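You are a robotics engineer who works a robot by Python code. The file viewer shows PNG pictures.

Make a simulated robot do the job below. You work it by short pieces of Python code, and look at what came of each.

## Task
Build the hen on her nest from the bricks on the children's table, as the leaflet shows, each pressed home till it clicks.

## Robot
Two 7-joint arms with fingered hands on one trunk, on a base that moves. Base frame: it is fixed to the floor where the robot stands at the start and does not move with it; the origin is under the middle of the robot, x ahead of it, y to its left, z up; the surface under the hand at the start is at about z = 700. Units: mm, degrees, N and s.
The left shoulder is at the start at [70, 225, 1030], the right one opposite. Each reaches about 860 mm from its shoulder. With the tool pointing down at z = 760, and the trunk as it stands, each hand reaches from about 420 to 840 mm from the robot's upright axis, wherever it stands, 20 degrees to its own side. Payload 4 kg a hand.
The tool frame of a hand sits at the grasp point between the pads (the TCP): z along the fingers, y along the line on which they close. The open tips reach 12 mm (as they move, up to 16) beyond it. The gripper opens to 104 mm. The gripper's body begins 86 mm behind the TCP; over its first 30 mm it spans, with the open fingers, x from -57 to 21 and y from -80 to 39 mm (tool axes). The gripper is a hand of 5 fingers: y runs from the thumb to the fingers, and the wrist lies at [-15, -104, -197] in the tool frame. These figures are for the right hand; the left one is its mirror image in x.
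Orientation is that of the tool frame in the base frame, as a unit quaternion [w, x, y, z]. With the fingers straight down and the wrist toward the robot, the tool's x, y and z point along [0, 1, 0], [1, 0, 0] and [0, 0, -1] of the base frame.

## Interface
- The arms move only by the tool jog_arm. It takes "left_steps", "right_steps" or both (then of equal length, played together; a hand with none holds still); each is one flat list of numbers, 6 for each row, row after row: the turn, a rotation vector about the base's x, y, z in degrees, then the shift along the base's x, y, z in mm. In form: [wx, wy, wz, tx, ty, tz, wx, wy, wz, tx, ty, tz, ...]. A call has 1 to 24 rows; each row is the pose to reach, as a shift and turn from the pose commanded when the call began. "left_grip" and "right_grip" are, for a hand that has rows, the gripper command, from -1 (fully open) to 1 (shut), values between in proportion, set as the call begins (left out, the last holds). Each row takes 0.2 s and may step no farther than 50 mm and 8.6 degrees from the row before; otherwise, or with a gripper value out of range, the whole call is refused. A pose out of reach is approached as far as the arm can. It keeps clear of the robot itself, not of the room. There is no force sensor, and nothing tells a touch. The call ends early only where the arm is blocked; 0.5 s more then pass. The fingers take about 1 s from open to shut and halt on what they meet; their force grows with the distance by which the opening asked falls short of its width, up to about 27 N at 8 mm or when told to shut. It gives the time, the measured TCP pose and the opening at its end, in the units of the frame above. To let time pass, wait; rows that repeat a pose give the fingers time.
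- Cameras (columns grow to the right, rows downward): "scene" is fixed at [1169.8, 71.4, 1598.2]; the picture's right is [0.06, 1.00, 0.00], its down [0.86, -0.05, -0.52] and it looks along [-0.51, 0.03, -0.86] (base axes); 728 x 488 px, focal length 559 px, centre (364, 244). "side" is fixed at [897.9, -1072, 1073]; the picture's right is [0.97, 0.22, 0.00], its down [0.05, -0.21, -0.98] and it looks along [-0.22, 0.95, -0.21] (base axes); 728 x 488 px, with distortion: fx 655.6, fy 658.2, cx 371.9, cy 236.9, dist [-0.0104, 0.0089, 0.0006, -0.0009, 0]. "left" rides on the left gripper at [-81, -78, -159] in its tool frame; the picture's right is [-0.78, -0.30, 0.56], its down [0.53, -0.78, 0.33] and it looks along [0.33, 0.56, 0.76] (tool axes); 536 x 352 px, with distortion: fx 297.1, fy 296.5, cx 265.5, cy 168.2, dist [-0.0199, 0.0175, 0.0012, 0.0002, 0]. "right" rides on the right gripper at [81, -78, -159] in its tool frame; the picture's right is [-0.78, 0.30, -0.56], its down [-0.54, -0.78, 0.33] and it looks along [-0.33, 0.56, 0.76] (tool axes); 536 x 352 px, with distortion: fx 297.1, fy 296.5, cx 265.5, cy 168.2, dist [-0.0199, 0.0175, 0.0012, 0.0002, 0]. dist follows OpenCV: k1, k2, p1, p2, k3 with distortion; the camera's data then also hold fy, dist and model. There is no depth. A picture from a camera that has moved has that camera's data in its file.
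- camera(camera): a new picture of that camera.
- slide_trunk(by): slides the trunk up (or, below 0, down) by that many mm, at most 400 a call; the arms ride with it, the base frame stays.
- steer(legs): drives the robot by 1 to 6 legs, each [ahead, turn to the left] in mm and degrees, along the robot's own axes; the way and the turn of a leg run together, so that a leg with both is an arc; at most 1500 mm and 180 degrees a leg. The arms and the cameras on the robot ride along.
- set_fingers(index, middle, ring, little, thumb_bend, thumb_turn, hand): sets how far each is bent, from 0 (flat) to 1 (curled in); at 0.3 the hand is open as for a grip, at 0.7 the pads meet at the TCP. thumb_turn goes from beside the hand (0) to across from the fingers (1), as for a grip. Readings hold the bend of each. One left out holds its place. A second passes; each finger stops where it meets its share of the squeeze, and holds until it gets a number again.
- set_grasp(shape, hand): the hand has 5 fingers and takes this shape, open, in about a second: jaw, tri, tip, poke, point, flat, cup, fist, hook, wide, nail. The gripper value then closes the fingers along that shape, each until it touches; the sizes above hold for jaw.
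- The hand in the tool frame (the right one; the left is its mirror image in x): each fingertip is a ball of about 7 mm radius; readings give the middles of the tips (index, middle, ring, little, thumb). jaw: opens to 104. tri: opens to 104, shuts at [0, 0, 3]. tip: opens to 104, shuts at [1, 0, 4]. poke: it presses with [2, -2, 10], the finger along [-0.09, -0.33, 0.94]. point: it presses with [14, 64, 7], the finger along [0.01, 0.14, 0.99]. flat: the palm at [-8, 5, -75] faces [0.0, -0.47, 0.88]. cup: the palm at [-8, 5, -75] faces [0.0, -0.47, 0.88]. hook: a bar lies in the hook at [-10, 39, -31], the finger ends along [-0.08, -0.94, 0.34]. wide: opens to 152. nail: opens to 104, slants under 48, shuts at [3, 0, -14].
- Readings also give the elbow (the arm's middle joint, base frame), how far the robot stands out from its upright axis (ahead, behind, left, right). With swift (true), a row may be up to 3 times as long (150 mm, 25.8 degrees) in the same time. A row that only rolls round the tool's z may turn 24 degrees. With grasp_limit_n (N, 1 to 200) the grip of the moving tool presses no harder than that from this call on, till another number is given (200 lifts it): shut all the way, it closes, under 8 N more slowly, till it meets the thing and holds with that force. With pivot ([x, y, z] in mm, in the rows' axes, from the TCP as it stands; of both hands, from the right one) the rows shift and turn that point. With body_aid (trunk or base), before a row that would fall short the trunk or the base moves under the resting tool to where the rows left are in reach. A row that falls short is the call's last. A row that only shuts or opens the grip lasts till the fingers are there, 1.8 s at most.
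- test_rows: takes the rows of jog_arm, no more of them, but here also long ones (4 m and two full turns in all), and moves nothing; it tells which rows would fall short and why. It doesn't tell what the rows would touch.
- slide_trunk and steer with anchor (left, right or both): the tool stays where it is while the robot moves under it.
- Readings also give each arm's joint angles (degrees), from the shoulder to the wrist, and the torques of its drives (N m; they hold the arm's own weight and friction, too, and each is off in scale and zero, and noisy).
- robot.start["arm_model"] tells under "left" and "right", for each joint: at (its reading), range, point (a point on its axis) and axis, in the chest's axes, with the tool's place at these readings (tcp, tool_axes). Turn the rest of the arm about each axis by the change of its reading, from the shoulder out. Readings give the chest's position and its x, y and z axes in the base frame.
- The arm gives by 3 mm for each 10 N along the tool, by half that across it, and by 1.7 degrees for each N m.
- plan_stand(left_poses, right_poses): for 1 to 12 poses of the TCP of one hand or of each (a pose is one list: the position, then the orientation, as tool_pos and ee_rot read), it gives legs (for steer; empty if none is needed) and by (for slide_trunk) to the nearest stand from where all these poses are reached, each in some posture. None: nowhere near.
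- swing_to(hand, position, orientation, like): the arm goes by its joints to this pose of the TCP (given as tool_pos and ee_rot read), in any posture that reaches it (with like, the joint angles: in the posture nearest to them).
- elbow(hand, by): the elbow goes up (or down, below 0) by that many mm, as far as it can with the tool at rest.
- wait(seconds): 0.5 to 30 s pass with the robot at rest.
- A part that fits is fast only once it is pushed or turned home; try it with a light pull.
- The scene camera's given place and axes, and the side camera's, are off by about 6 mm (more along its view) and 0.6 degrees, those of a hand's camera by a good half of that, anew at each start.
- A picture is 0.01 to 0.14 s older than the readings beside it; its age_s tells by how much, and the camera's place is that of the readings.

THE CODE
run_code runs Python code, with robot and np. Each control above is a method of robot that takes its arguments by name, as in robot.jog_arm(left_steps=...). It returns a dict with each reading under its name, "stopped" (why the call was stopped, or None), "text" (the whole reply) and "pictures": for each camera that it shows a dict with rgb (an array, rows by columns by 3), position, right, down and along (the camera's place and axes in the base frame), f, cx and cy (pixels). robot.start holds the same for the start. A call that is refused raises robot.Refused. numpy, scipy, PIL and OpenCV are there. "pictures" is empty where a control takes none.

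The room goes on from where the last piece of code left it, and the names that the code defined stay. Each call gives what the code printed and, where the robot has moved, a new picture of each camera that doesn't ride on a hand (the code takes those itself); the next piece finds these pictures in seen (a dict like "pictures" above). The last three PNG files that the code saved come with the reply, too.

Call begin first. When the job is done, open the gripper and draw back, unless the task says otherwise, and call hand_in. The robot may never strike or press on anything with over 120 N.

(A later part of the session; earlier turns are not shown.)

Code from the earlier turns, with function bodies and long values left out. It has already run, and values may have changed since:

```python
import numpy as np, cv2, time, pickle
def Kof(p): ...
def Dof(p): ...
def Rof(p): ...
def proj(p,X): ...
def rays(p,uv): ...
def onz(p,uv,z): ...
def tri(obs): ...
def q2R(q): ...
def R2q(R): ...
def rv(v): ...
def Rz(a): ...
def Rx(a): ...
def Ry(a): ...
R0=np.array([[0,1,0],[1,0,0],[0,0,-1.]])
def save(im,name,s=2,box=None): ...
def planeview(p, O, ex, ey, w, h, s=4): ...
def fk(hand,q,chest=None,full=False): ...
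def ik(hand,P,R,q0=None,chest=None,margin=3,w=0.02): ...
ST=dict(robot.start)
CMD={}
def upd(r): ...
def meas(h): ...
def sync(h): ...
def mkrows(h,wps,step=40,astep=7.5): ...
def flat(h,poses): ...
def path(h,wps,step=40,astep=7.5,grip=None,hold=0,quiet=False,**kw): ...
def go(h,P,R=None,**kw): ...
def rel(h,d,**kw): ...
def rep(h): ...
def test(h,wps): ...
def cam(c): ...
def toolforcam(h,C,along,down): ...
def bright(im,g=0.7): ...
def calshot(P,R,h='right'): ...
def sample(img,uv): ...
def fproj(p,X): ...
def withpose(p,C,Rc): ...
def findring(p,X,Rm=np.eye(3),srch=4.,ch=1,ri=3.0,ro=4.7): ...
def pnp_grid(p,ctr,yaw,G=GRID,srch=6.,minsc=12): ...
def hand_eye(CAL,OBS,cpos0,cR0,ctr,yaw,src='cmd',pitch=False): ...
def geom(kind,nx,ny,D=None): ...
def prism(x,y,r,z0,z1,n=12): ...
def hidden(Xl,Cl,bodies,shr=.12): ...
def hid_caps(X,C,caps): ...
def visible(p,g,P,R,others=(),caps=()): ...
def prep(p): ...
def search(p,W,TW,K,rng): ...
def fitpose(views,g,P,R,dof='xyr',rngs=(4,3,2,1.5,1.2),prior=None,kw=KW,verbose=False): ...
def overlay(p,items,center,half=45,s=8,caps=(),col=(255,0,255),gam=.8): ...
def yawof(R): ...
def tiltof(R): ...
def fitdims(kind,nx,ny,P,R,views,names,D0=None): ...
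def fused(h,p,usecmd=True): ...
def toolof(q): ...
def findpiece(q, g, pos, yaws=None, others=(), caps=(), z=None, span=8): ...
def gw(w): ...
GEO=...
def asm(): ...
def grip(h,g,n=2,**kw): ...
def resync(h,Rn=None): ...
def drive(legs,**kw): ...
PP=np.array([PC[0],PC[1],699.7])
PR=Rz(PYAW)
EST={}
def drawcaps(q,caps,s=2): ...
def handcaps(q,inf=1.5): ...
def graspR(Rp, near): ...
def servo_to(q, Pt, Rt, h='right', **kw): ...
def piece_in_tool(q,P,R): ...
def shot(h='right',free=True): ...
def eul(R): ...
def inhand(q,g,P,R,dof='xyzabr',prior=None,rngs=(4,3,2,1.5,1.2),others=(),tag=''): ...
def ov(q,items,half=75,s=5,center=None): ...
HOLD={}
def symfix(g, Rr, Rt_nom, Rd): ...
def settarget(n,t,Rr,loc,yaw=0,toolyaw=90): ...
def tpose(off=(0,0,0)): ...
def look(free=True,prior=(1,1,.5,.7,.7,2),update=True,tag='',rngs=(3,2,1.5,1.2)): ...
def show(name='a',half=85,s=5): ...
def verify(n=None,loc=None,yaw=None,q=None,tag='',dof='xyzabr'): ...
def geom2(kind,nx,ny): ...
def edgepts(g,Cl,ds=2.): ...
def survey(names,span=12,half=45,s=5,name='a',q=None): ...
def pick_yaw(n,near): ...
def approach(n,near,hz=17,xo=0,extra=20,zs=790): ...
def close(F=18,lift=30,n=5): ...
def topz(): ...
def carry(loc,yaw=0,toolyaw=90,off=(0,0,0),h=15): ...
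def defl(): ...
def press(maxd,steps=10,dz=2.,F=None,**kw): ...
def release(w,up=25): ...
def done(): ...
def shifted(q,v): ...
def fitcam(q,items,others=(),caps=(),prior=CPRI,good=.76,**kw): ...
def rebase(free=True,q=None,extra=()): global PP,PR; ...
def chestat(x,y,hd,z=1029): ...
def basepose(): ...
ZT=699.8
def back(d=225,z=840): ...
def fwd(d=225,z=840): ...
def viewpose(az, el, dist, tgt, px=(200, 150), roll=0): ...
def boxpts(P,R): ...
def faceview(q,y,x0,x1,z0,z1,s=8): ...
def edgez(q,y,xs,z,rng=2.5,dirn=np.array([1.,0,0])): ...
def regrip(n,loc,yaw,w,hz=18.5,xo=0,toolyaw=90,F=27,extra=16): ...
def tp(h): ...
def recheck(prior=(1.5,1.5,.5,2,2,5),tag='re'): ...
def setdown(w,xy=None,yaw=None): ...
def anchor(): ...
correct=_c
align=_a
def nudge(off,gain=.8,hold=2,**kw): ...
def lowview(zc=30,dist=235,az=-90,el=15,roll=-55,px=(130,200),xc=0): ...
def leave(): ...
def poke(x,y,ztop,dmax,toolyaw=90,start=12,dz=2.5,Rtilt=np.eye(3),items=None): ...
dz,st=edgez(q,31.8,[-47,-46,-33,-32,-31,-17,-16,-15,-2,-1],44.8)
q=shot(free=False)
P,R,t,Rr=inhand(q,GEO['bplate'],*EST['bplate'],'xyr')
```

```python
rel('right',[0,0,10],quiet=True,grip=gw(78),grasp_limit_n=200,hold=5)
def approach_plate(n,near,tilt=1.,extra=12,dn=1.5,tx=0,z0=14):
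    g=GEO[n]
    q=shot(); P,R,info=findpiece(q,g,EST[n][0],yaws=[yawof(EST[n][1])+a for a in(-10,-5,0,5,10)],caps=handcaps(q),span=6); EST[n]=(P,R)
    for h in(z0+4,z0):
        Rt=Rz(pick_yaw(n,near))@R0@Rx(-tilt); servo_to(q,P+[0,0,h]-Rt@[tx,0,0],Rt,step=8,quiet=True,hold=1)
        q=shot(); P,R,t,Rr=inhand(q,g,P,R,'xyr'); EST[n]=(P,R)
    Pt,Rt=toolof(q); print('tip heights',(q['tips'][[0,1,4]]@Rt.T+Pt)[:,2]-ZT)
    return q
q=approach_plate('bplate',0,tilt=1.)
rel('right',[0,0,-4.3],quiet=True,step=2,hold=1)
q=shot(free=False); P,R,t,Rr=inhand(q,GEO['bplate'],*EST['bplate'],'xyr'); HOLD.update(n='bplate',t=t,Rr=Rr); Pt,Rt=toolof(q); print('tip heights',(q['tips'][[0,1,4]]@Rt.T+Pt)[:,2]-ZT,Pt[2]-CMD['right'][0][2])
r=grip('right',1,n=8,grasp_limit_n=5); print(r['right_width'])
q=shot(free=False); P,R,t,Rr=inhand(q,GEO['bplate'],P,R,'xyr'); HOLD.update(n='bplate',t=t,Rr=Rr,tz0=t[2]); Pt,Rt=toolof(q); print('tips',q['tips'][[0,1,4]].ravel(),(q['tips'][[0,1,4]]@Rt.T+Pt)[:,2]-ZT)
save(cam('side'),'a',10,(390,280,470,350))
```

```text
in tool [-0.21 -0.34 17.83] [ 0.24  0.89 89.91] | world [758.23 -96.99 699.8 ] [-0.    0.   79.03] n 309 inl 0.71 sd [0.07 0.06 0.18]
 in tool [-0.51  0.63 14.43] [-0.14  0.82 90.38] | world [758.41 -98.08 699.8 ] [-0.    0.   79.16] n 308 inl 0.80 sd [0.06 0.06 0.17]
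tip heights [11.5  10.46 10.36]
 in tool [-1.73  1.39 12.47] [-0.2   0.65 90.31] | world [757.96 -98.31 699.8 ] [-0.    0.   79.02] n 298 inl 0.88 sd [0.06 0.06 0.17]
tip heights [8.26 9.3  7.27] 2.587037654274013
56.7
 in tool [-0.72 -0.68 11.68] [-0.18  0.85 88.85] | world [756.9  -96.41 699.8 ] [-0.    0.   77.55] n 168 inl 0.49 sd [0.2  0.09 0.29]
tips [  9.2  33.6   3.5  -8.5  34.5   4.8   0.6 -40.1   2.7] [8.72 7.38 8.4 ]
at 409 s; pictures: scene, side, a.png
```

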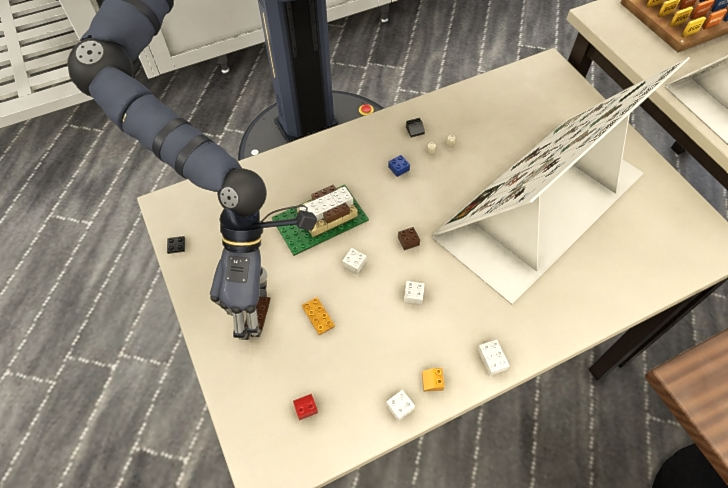

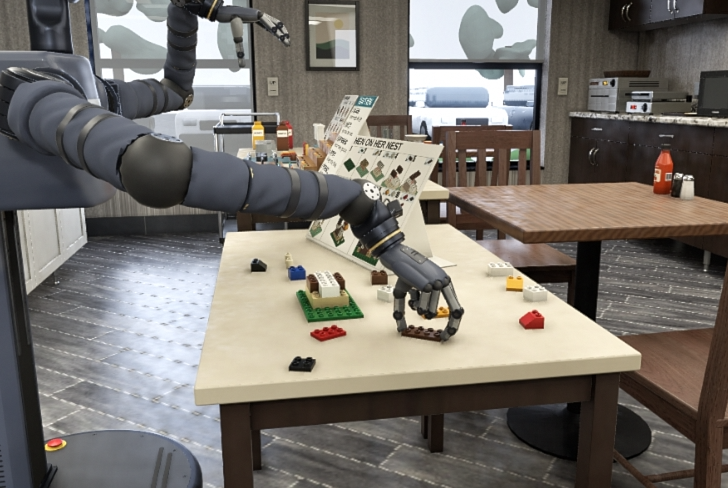

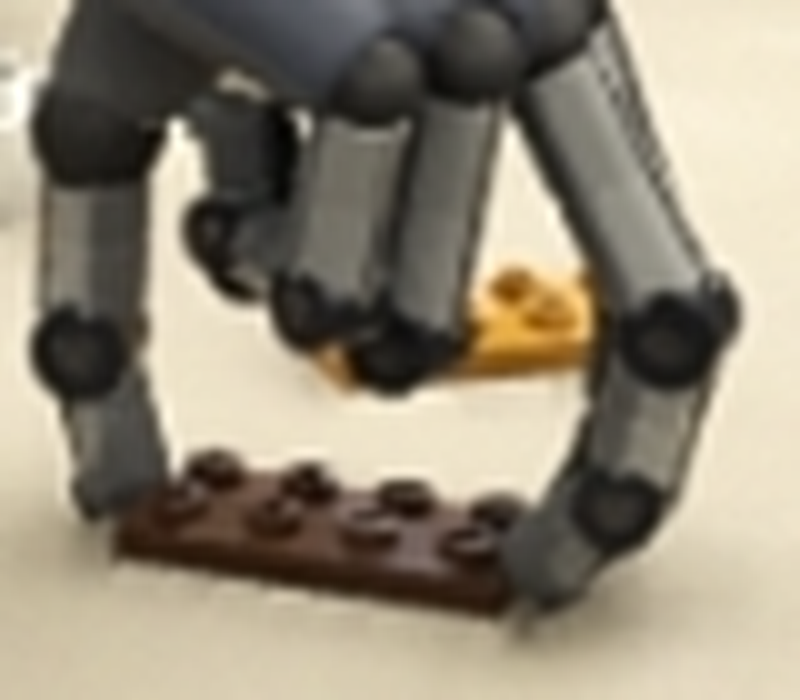

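```python
P,R,info=findpiece(q,GEO['bplate'],P,yaws=[yawof(R)+a for a in(-5,0,5)],caps=handcaps(q),span=5); P,R,t,Rr=inhand(q,GEO['bplate'],P,R,'xyr'); HOLD.update(t=t,Rr=Rr,tz0=t[2]); EST['bplate']=(P,R)
rel('right',[0,0,8],quiet=True,step=4); recheck(prior=(1,1,1,1,1,2))
upd(robot.wait(seconds=2)); recheck(prior=(1,1,1,1,1,2)); save(cam('side'),'a',10,(390,280,470,350))
```

```text
in tool [-0.78 -3.48 11.64] [-0.18  0.85 89.58] | world [754.15 -95.92 699.8 ] [-0.    0.   78.27] n 265 inl 0.77 sd [0.07 0.06 0.18]
re in tool [ 1.1  -4.71 14.46] [ 1.12  1.59 87.62] | world [753.63 -95.39 703.96] [ 1.37  0.5  76.42] n 206 inl 0.70 sd [0.27 0.42 0.66 0.5  0.61 0.31]
46.6 [ 9.6 29.   4.6] [ -0.3 -32.4   3.4]
re in tool [ 2.48 -6.5  13.7 ] [-1.25  1.44 87.56] | world [752.2  -93.95 705.4 ] [-0.92  0.74 76.27] n 153 inl 0.61 sd [0.23 0.35 0.6  0.59 0.69 0.31]
40.7 [ 9.1 25.1  2.9] [  0.  -29.6   2.9]
at 412 s; pictures: scene, side, b.png, a.png
```

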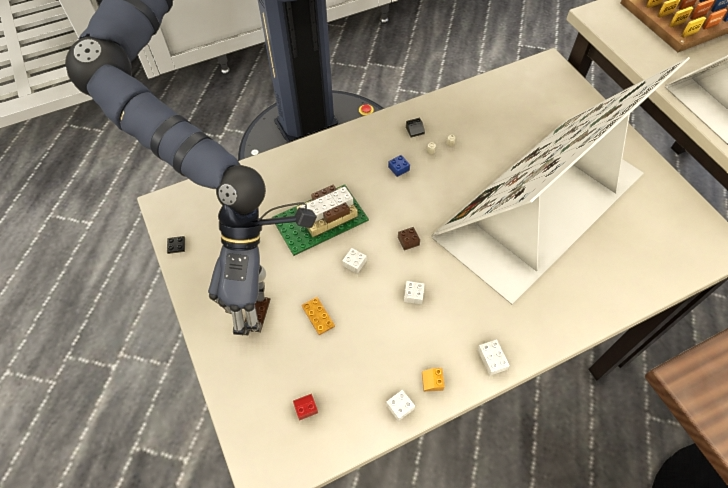

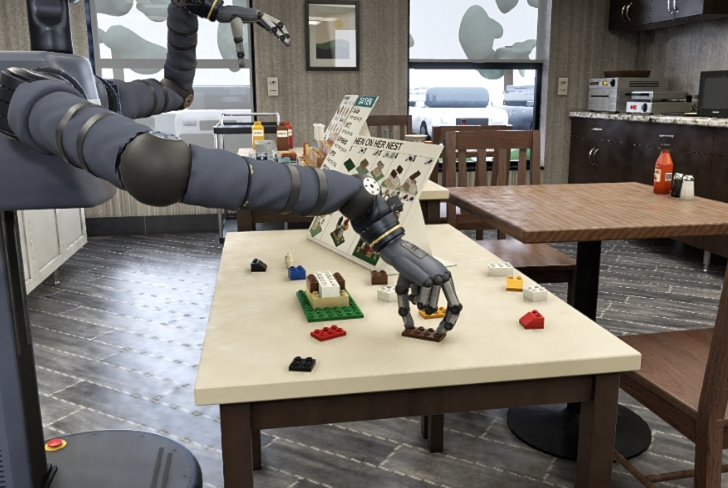

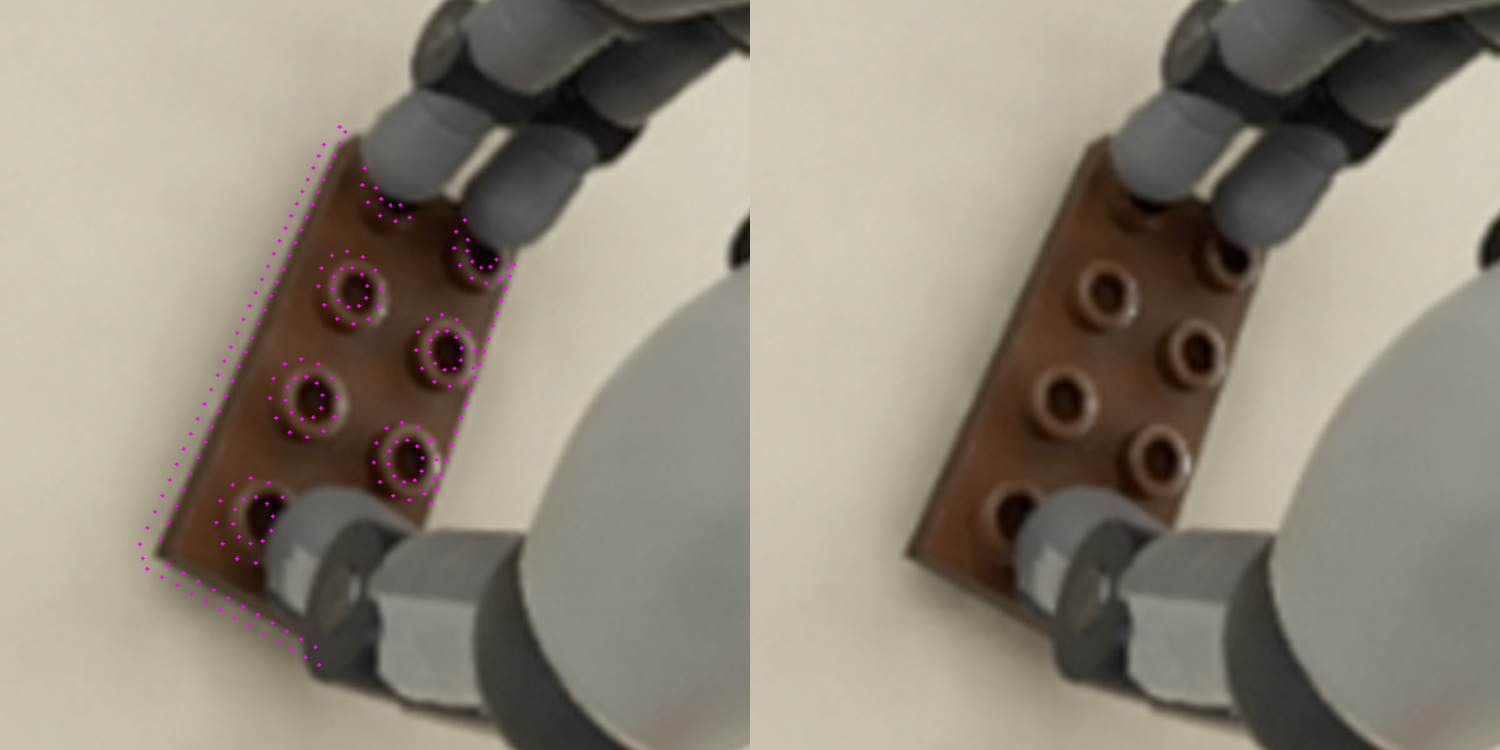

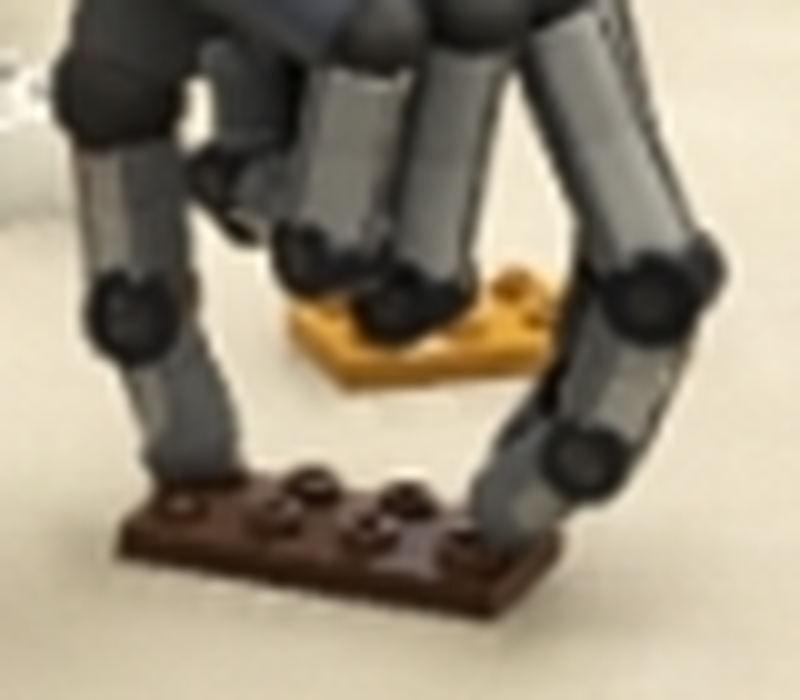

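```python
grip('right',gw(70),n=4,grasp_limit_n=200); rel('right',[0,0,45],quiet=True,step=10)
upd(robot.set_grasp(shape='nail',hand='right'))
src=open('lib7.py').read().replace("    th=t[4]; add(","""    if q['shape']=='nail':
        th=t[4]; f=t[0]; add([th,th+[0,-23,-1],[0,-44,-53]],[7.5,9]); add([[0,-38,-64],[-2*sx,-22,-88]],[16]); add([[0,-30,-64],[0,-18,-84]],[16])
        add([f,f+[0,18,-6],[f[0],47,-45],[f[0],33,-85]],[7,8,9]); add([[-9*sx,30,-28],[-9*sx,0,-28]],[9]); return out
    th=t[4]; add(""")
open('lib7.py','w').write(src); exec(src)
P,R=EST['bplate']; Rt=Rz(78)@R0
print(test('right',[(P+[0,0,50],Rt),(P+[0,0,-6],Rt)]))
go('right',P+[0,0,45],Rt,grip=gw(44),hold=3)
go('right',P+[0,0,15],Rt,step=10,hold=1)
q=shot(); P,R,info=findpiece(q,GEO['bplate'],P,yaws=[yawof(R)+a for a in(-10,-5,0,5,10)],caps=handcaps(q),span=7); EST['bplate']=(P,R); print(P,yawof(R),info['inl'],q['tips'],ST['right_width'])
save(np.hstack([ov(q,[(GEO['bplate'],P,R)],90,4),overlay(q,[],P+[0,0,10],90,4)]),'a',1); save(drawcaps(q,handcaps(q)),'b',1)
```

```text
every row is in reach
right fingertips at the last pose, as now bent (base frame): [[765.0, -39.0, 691.0], [762.0, -101.0, 739.0], [777.0, -108.0, 749.0], [788.0, -111.0, 755.0], [742.0, -153.0, 691.0]]
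right t=418.9 pos [754.2 -94.9 744. ] err [ 0.05  1.02 -0.8 ] rot err [-0.01 -0.11  0.18] w 43.5 q [70.4, 47.5, -71.4, 45.9, 111.6, -65.4, -66.3]
right t=420.2 pos [755.4 -97.4 714.6] err [ 1.25 -1.48 -0.2 ] rot err [-0.01 -0.11  0.18] w 43.5 q [67.5, 45.3, -70.2, 42.0, 111.9, -64.0, -69.8]
[755.58 -98.87 699.8 ] 76.68600516005506 0.8956521739130435 [[  0.7  28.7 -14.4]
 [ -9.3  -4.  -47. ]
 [-25.   -7.4 -55.2]
 [-35.4  -8.6 -62.4]
 [  0.4 -30.3 -15.4]] 43.5
at 420 s; pictures: scene, side, a.png, b.png
```

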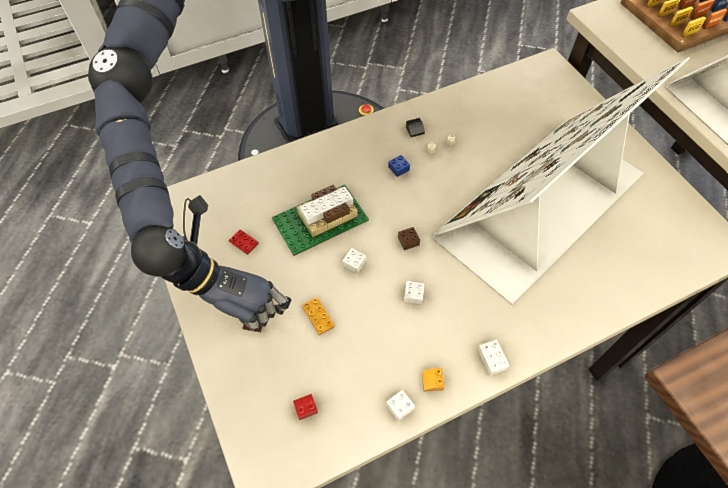

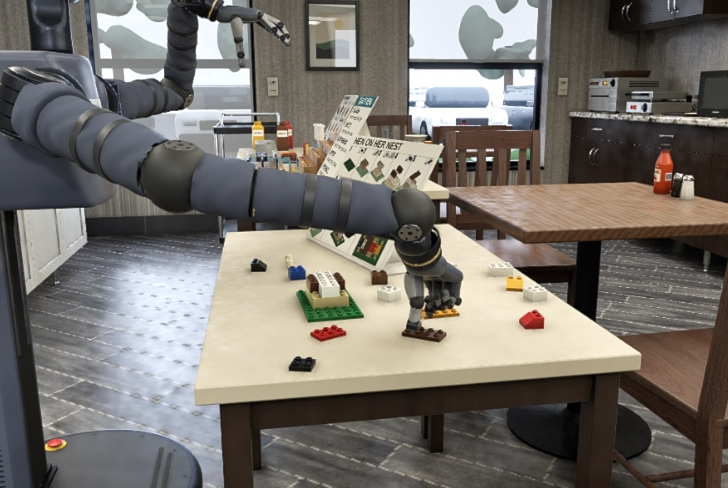

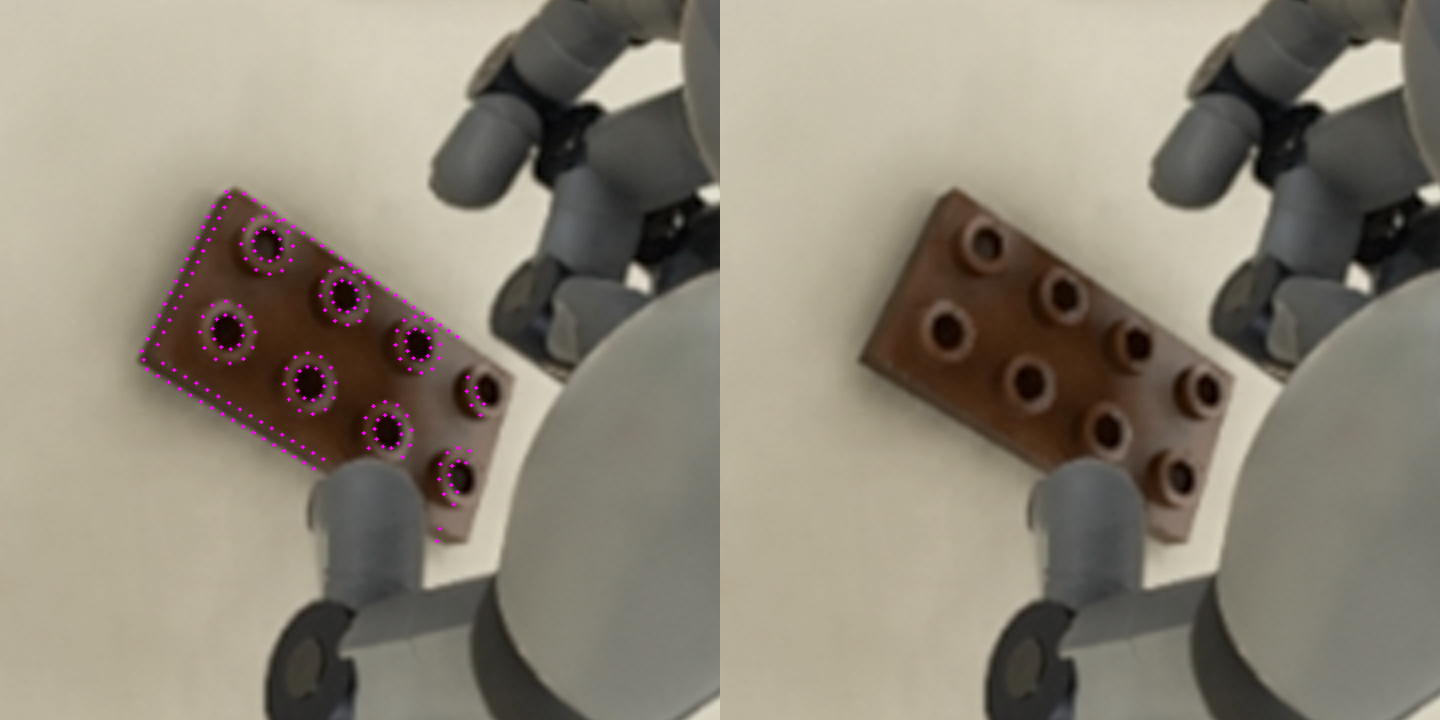

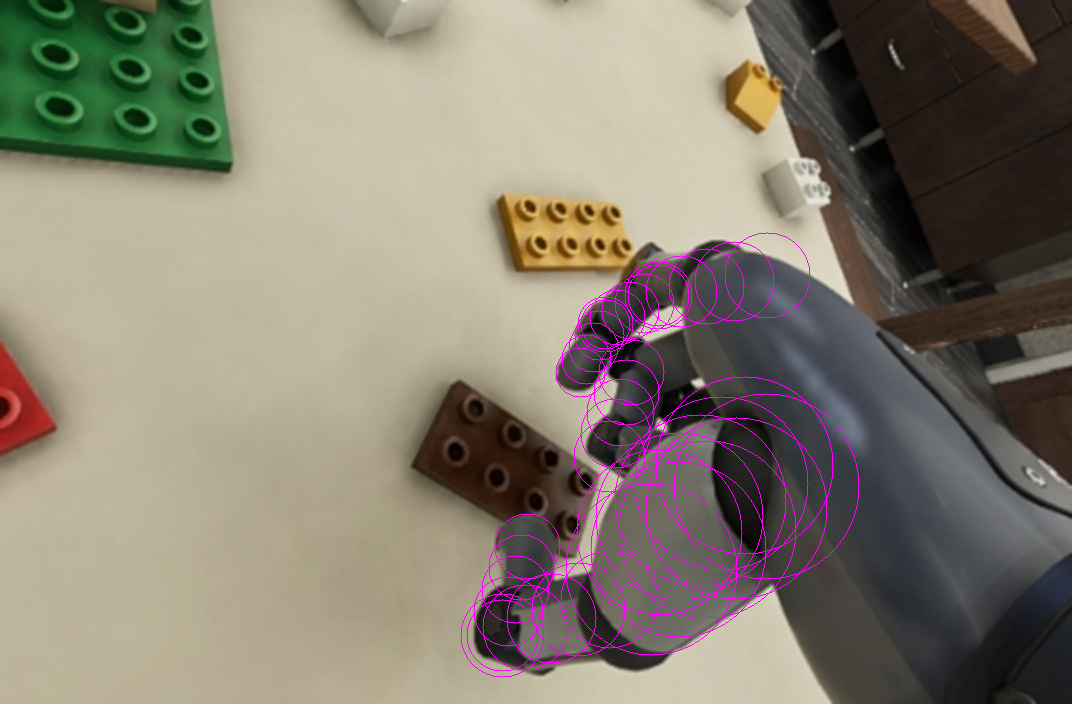

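```python
lib17=r'''
def nail_down(n,yawfn,tx=1.8,zc=-7.5):
    g=GEO[n]; P,R=EST[n]; q=shot(); P,R,t,Rr=inhand(q,g,P,R,'xyr')
    for h in(5,-2):
        Rt=Rz(yawfn(R))@R0; servo_to(q,P+[0,0,h]-Rt@[tx,-.5,0],Rt,step=6,quiet=True,hold=1); q=shot(); P,R,t,Rr=inhand(q,g,P,R,'xyr')
    servo_to(q,P+[0,0,-3.5]-Rt@[tx,-.5,0],Rt,step=6,quiet=True,hold=1)
    rel('right',[0,0,zc+3.5],quiet=True,step=1.5,hold=1); q=shot(free=False); P,R,t,Rr=inhand(q,g,P,R,'xyr'); Pt,Rt=toolof(q)
    print('tip heights',(q['tips'][[0,4]]@Rt.T+Pt)[:,2]-ZT,'defl',Pt[2]-CMD['right'][0][2]); EST[n]=(P,R); HOLD.update(n=n,t=t,Rr=Rr,q=q,P=P,R=R,tz0=t[2])
def nail_close(F=5):
    g=GEO[HOLD['n']]; r=grip('right',1,n=8,grasp_limit_n=F); q=shot(free=False); print(r['right_width'],q['tips'][[0,4]].ravel())
    P,R,t,Rr=inhand(q,g,HOLD['P'],HOLD['R'],prior=(3,3,1,2,2,4),rngs=(7,5,3,2,1.5,1.2),tag='closed'); HOLD.update(t=t,Rr=Rr,q=q,P=P,R=R)
'''
open('lib17.py','w').write(lib17); exec(lib17)
nail_down('bplate',lambda R:yawof(R)); nail_close()
rel('right',[0,0,16],quiet=True,step=8); recheck(prior=(1.5,1.5,1,3,3,3))
upd(robot.wait(seconds=2)); recheck(prior=(1.5,1.5,1,3,3,3)); save(cam('side'),'a',10,(390,280,470,350))
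```

```text
in tool [-1.31 -1.93 14.84] [ 0.04  0.01 -1.42] | world [755.62 -98.96 699.8 ] [-0.    0.   76.69] n 232 inl 0.88 sd [0.07 0.06 0.2 ]
 in tool [ 1.85 -1.4   4.18] [ 0.05  0.05 -0.37] | world [755.34 -98.71 699.8 ] [-0.    0.   76.36] n 222 inl 0.85 sd [0.08 0.07 0.23]
 in tool [ 2.21 -0.56 -2.22] [ 0.03 -0.07  0.11] | world [755.   -99.22 699.8 ] [-0.    0.   76.38] n 216 inl 0.63 sd [0.09 0.09 0.27]
 in tool [ 0.82  0.23 -5.47] [0.08 0.03 0.07] | world [754.78 -98.67 699.8 ] [-0.    0.   76.32] n 199 inl 0.89 sd [0.08 0.09 0.29]
tip heights [8.94 9.91] defl 1.5222121434256906
26.8 [  2.5  19.5 -14.6   2.6 -23.  -15. ]
closed in tool [ 1.25 -1.32 -5.94] [-0.38 -0.08  0.13] | world [ 755.29 -100.88  698.9 ] [ 0.01 -0.49 76.36] n 178 inl 0.83 sd [0.39 0.27 0.54 0.61 0.73 0.4 ]
re in tool [ 1.16 -1.14 -4.95] [-3.82  1.18 -0.34] | world [755.22 -99.79 712.38] [-2.12 -3.48 75.93] n 175 inl 0.85 sd [0.37 0.26 0.51 0.56 0.75 0.38]
26.3 [  2.2  20.4 -13.2] [  2.6 -23.  -15. ]
re in tool [ 0.62 -0.94 -4.28] [-4.94  0.29  0.97] | world [755.72 -99.75 711.72] [-1.47 -4.8  77.22] n 177 inl 0.87 sd [0.36 0.26 0.51 0.56 0.78 0.4 ]
25.8 [  2.2  20.4 -13.2] [  1.7 -22.9 -13.6]
at 428 s; pictures: scene, side, b.png, a.png
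```

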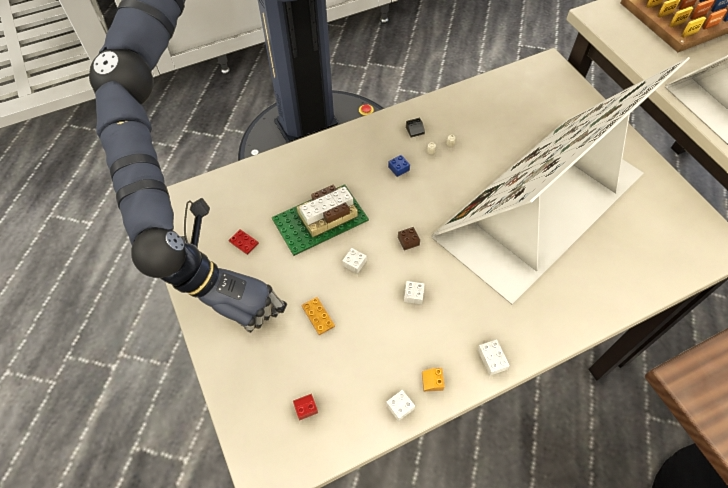

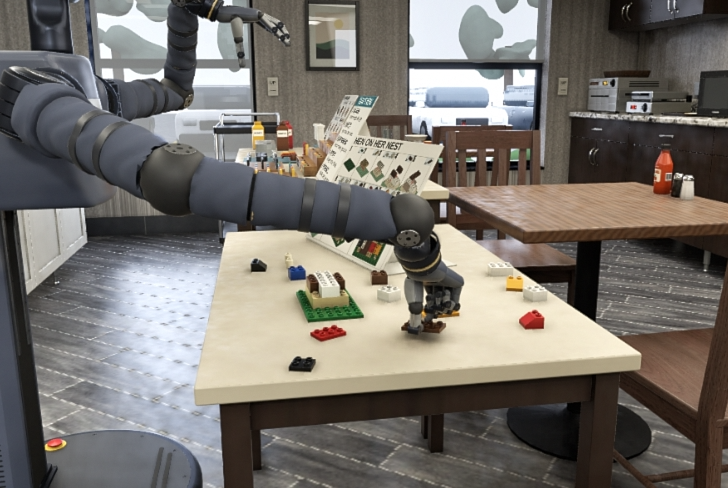

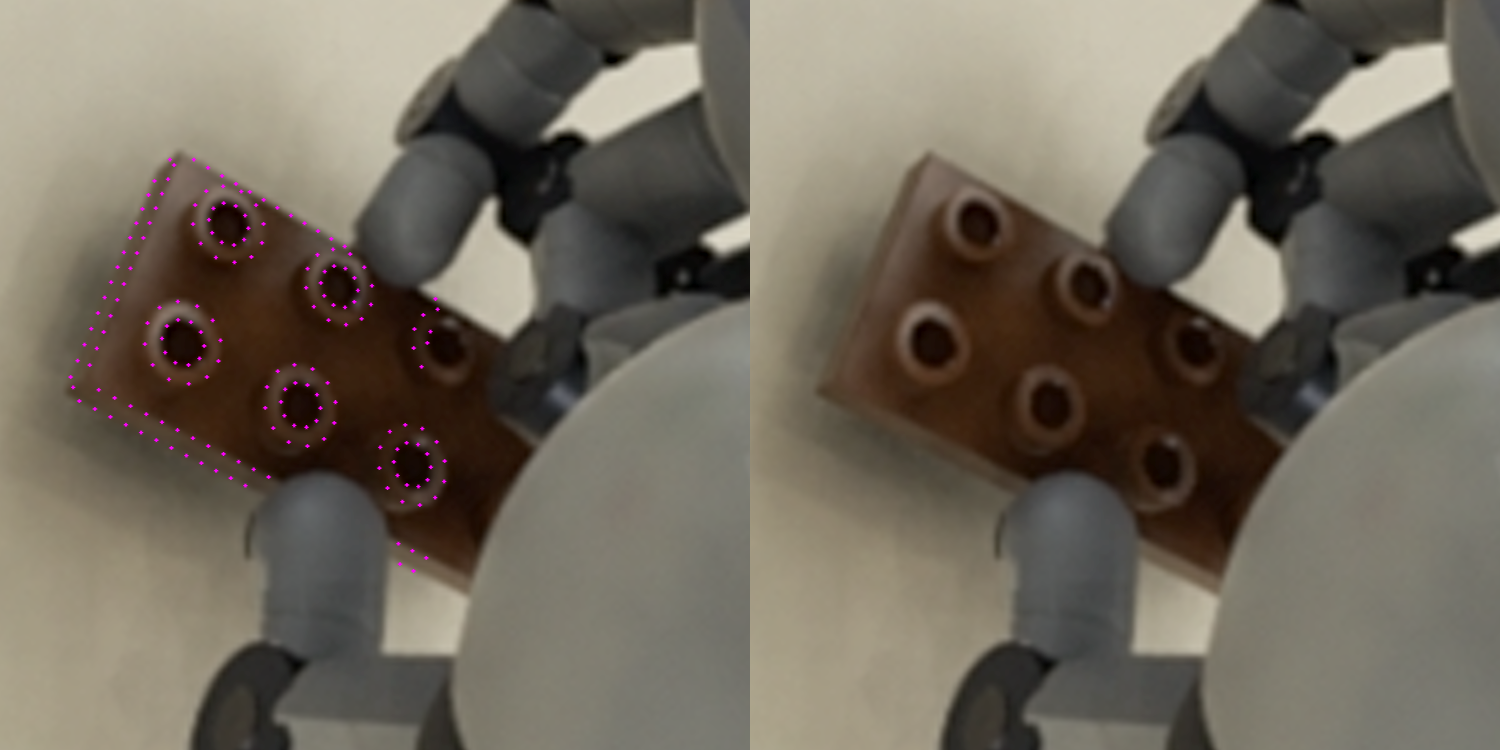

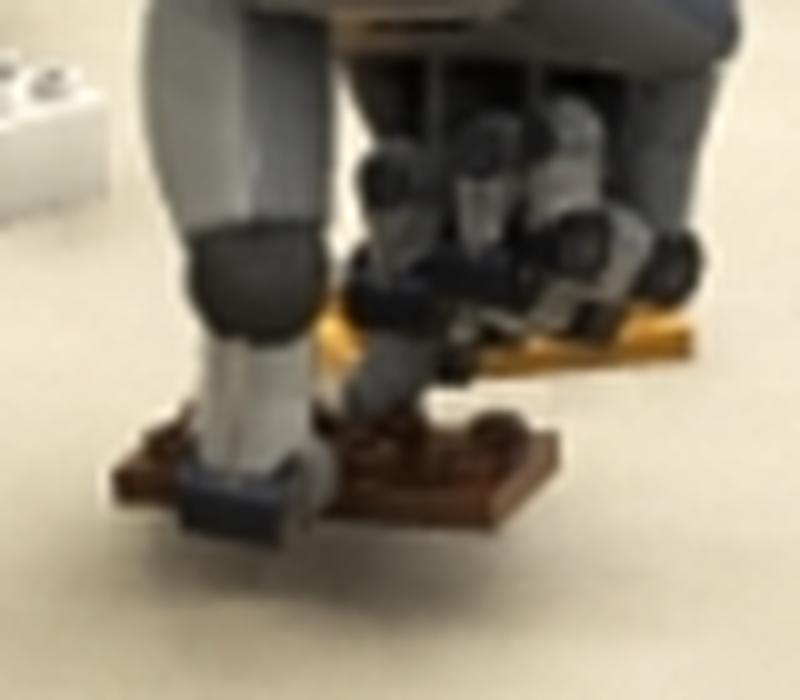

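```python
upd(robot.wait(seconds=3)); recheck(prior=(1.5,1.5,1,3,3,3))
HOLD['tz0']=None
settarget('bplate',HOLD['t'],HOLD['Rr'],[-16,0,44.8],0,180)
Pt,Rt=tpose([0,0,22]); print(PR.T@(Pt-PP),eul(PR.T@Rt@R0))
c=CMD['right'][0]
path('right',[([c[0],c[1],Pt[2]],None)],step=10,quiet=True); recheck(prior=(1.5,1.5,1,3,3,3))
settarget('bplate',HOLD['t'],HOLD['Rr'],[-16,0,44.8],0,180); Pt,Rt=tpose([0,0,22])
path('right',[(Pt,Rt)],step=15,astep=4,quiet=True)
NP=(1.5,1.5,.7,2,2,3)
look(prior=NP,rngs=(5,3,2,1.5,1.2)); show()
```

```text
re in tool [ 0.41 -0.7  -3.95] [-5.18  0.01  1.01] | world [755.96 -99.56 711.29] [-1.26 -5.1  77.25] n 178 inl 0.86 sd [0.36 0.25 0.51 0.56 0.8  0.39]
25.8 [  2.2  20.4 -13.2] [  1.7 -22.9 -13.6]
[-16.7    0.06  62.83] [ -5.18   0.1  178.99]
re in tool [ 0.39 -0.8  -3.9 ] [  -5.68    0.58 -179.02] | world [755.67 -99.61 767.16] [  -1.94   -5.46 -102.82] n 186 inl 0.88 sd [0.34 0.24 0.49 0.55 0.78 0.37]
25.8 [  2.2  20.4 -13.2] [  2.5 -22.5 -13.9]
 ERR [ 0.8  -1.05 22.73] ang [0.4  0.54 0.06] | t [ 0.33 -0.78 -3.85] inl 0.85/189 | cam [-0.45 -0.17 -0.36  0.01] 0.8 1035 | defl [-0.57 -0.83  0.38] w 25.8
at 437 s; pictures: scene, side, b.png, a.png
```

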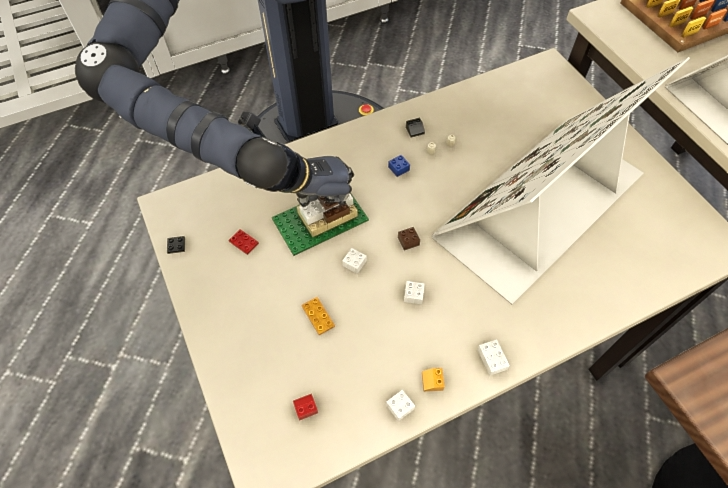

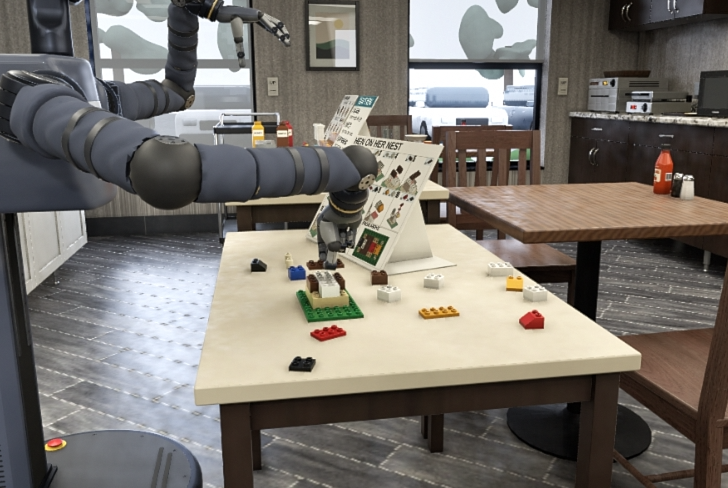

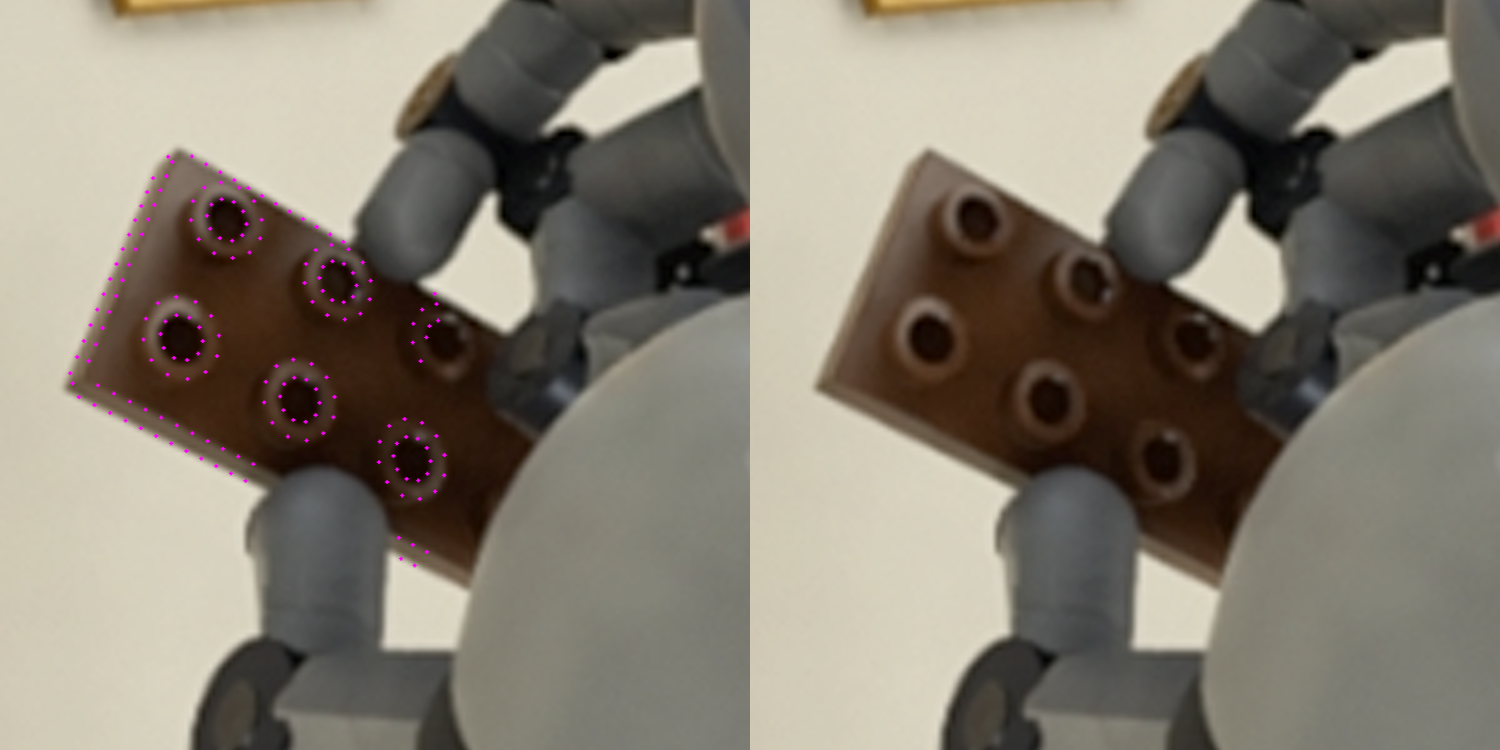

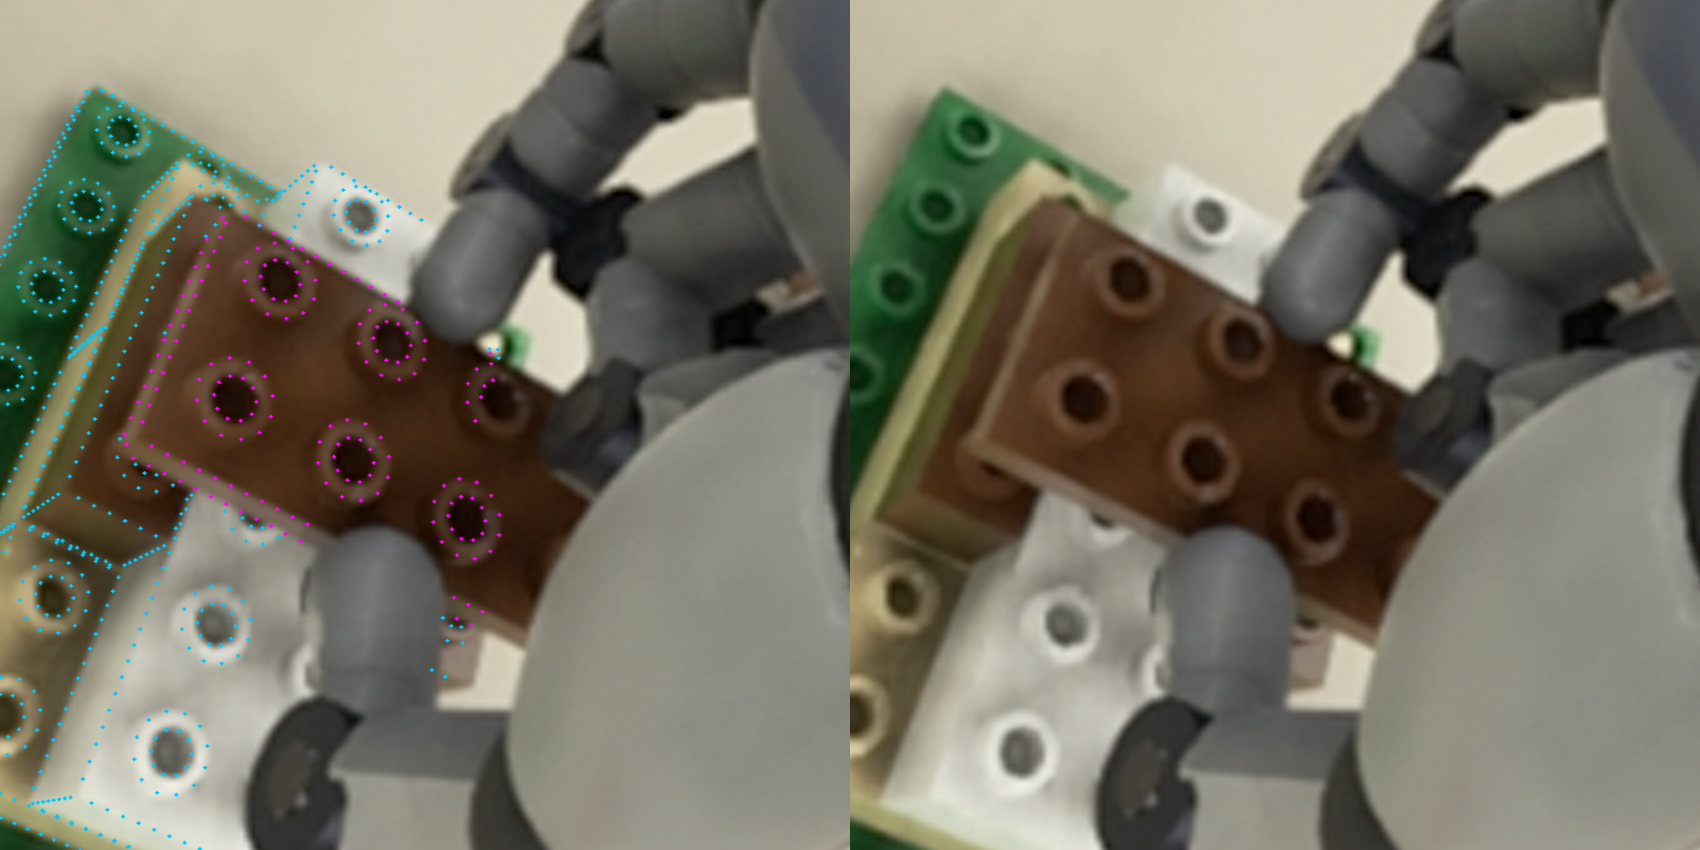

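```python
correct([0,0,9],step=5,hold=1); look(prior=NP)
align([-.2,.2,6],tol=.5,prior=NP)
for k in range(5):
    rel('right',[0,0,-1.1],quiet=True,hold=1); look(free=False,prior=NP,tag='dn')
    if defl()>1.3: break
show(); save(cam('side'),'b',10,(290,245,370,325))
```

```text
ERR [-0.69  1.7   8.69] ang [-0.16  0.37  0.13] | t [ 0.51 -0.83 -3.98] inl 0.83/181 | cam [ 0.96 -0.29 -0.7   0.13] 0.82 995 | defl [ 0.83  0.33 -0.3 ] w 25.8
al ERR [ 0.8  -0.05  6.57] ang [-0.02 -0.49  0.16] | t [ 0.53 -0.91 -4.05] inl 0.86/184 | cam [ 0.55 -0.51 -0.34  0.14] 0.79 995 | defl [ 0.87 -0.58 -0.  ] w 25.8
al ERR [-0.75 -0.34  6.  ] ang [0.2  0.06 0.22] | t [ 0.55 -0.87 -4.04] inl 0.88/186 | cam [ 0.01  0.34 -0.18  0.13] 0.76 982 | defl [ 0.12 -0.11 -0.06] w 25.8
al ERR [-0.28  0.41  6.14] ang [-0.38  0.32 -0.27] | t [ 0.59 -0.84 -4.05] inl 0.80/187 | cam [-0.14 -0.12 -0.63  0.03] 0.77 1000 | defl [ 0.15 -0.   -0.18] w 25.8
dn ERR [-0.91  0.99  4.21] ang [-0.4   0.15 -0.32] | t [ 0.59 -0.92 -4.03] inl 0.88/179 | cam [ 0.56  0.26 -0.01  0.11] 0.78 975 | defl [ 0.34  0.89 -0.99] w 25.8
dn ERR [-1.37  0.22  3.53] ang [-0.28 -0.1  -0.08] | t [ 0.54 -0.94 -4.22] inl 0.89/184 | cam [-0.21  0.04 -0.16  0.13] 0.77 997 | defl [-0.62  0.95 -0.75] w 25.8
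dn ERR [-1.35  0.21  3.37] ang [-0.18 -0.61 -0.07] | t [ 0.53 -0.9  -4.31] inl 0.89/186 | cam [-0.17 -0.03 -0.11  0.13] 0.77 990 | defl [-0.62  0.88  0.1 ] w 26.0
dn ERR [-1.46  0.47  3.04] ang [-0.02 -0.78 -0.33] | t [ 0.72 -0.71 -4.58] inl 0.86/187 | cam [-0.21  0.18  0.19  0.19] 0.77 995 | defl [-0.22  1.    0.57] w 26.1
dn ERR [-1.41  0.38  3.17] ang [-0.02 -0.69 -0.4 ] | t [ 0.77 -0.8  -4.81] inl 0.87/186 | cam [-0.38  0.12  0.17  0.07] 0.79 992 | defl [-0.28  1.01  1.58] w 26.1
at 442 s; pictures: scene, side, a.png, b.png
```

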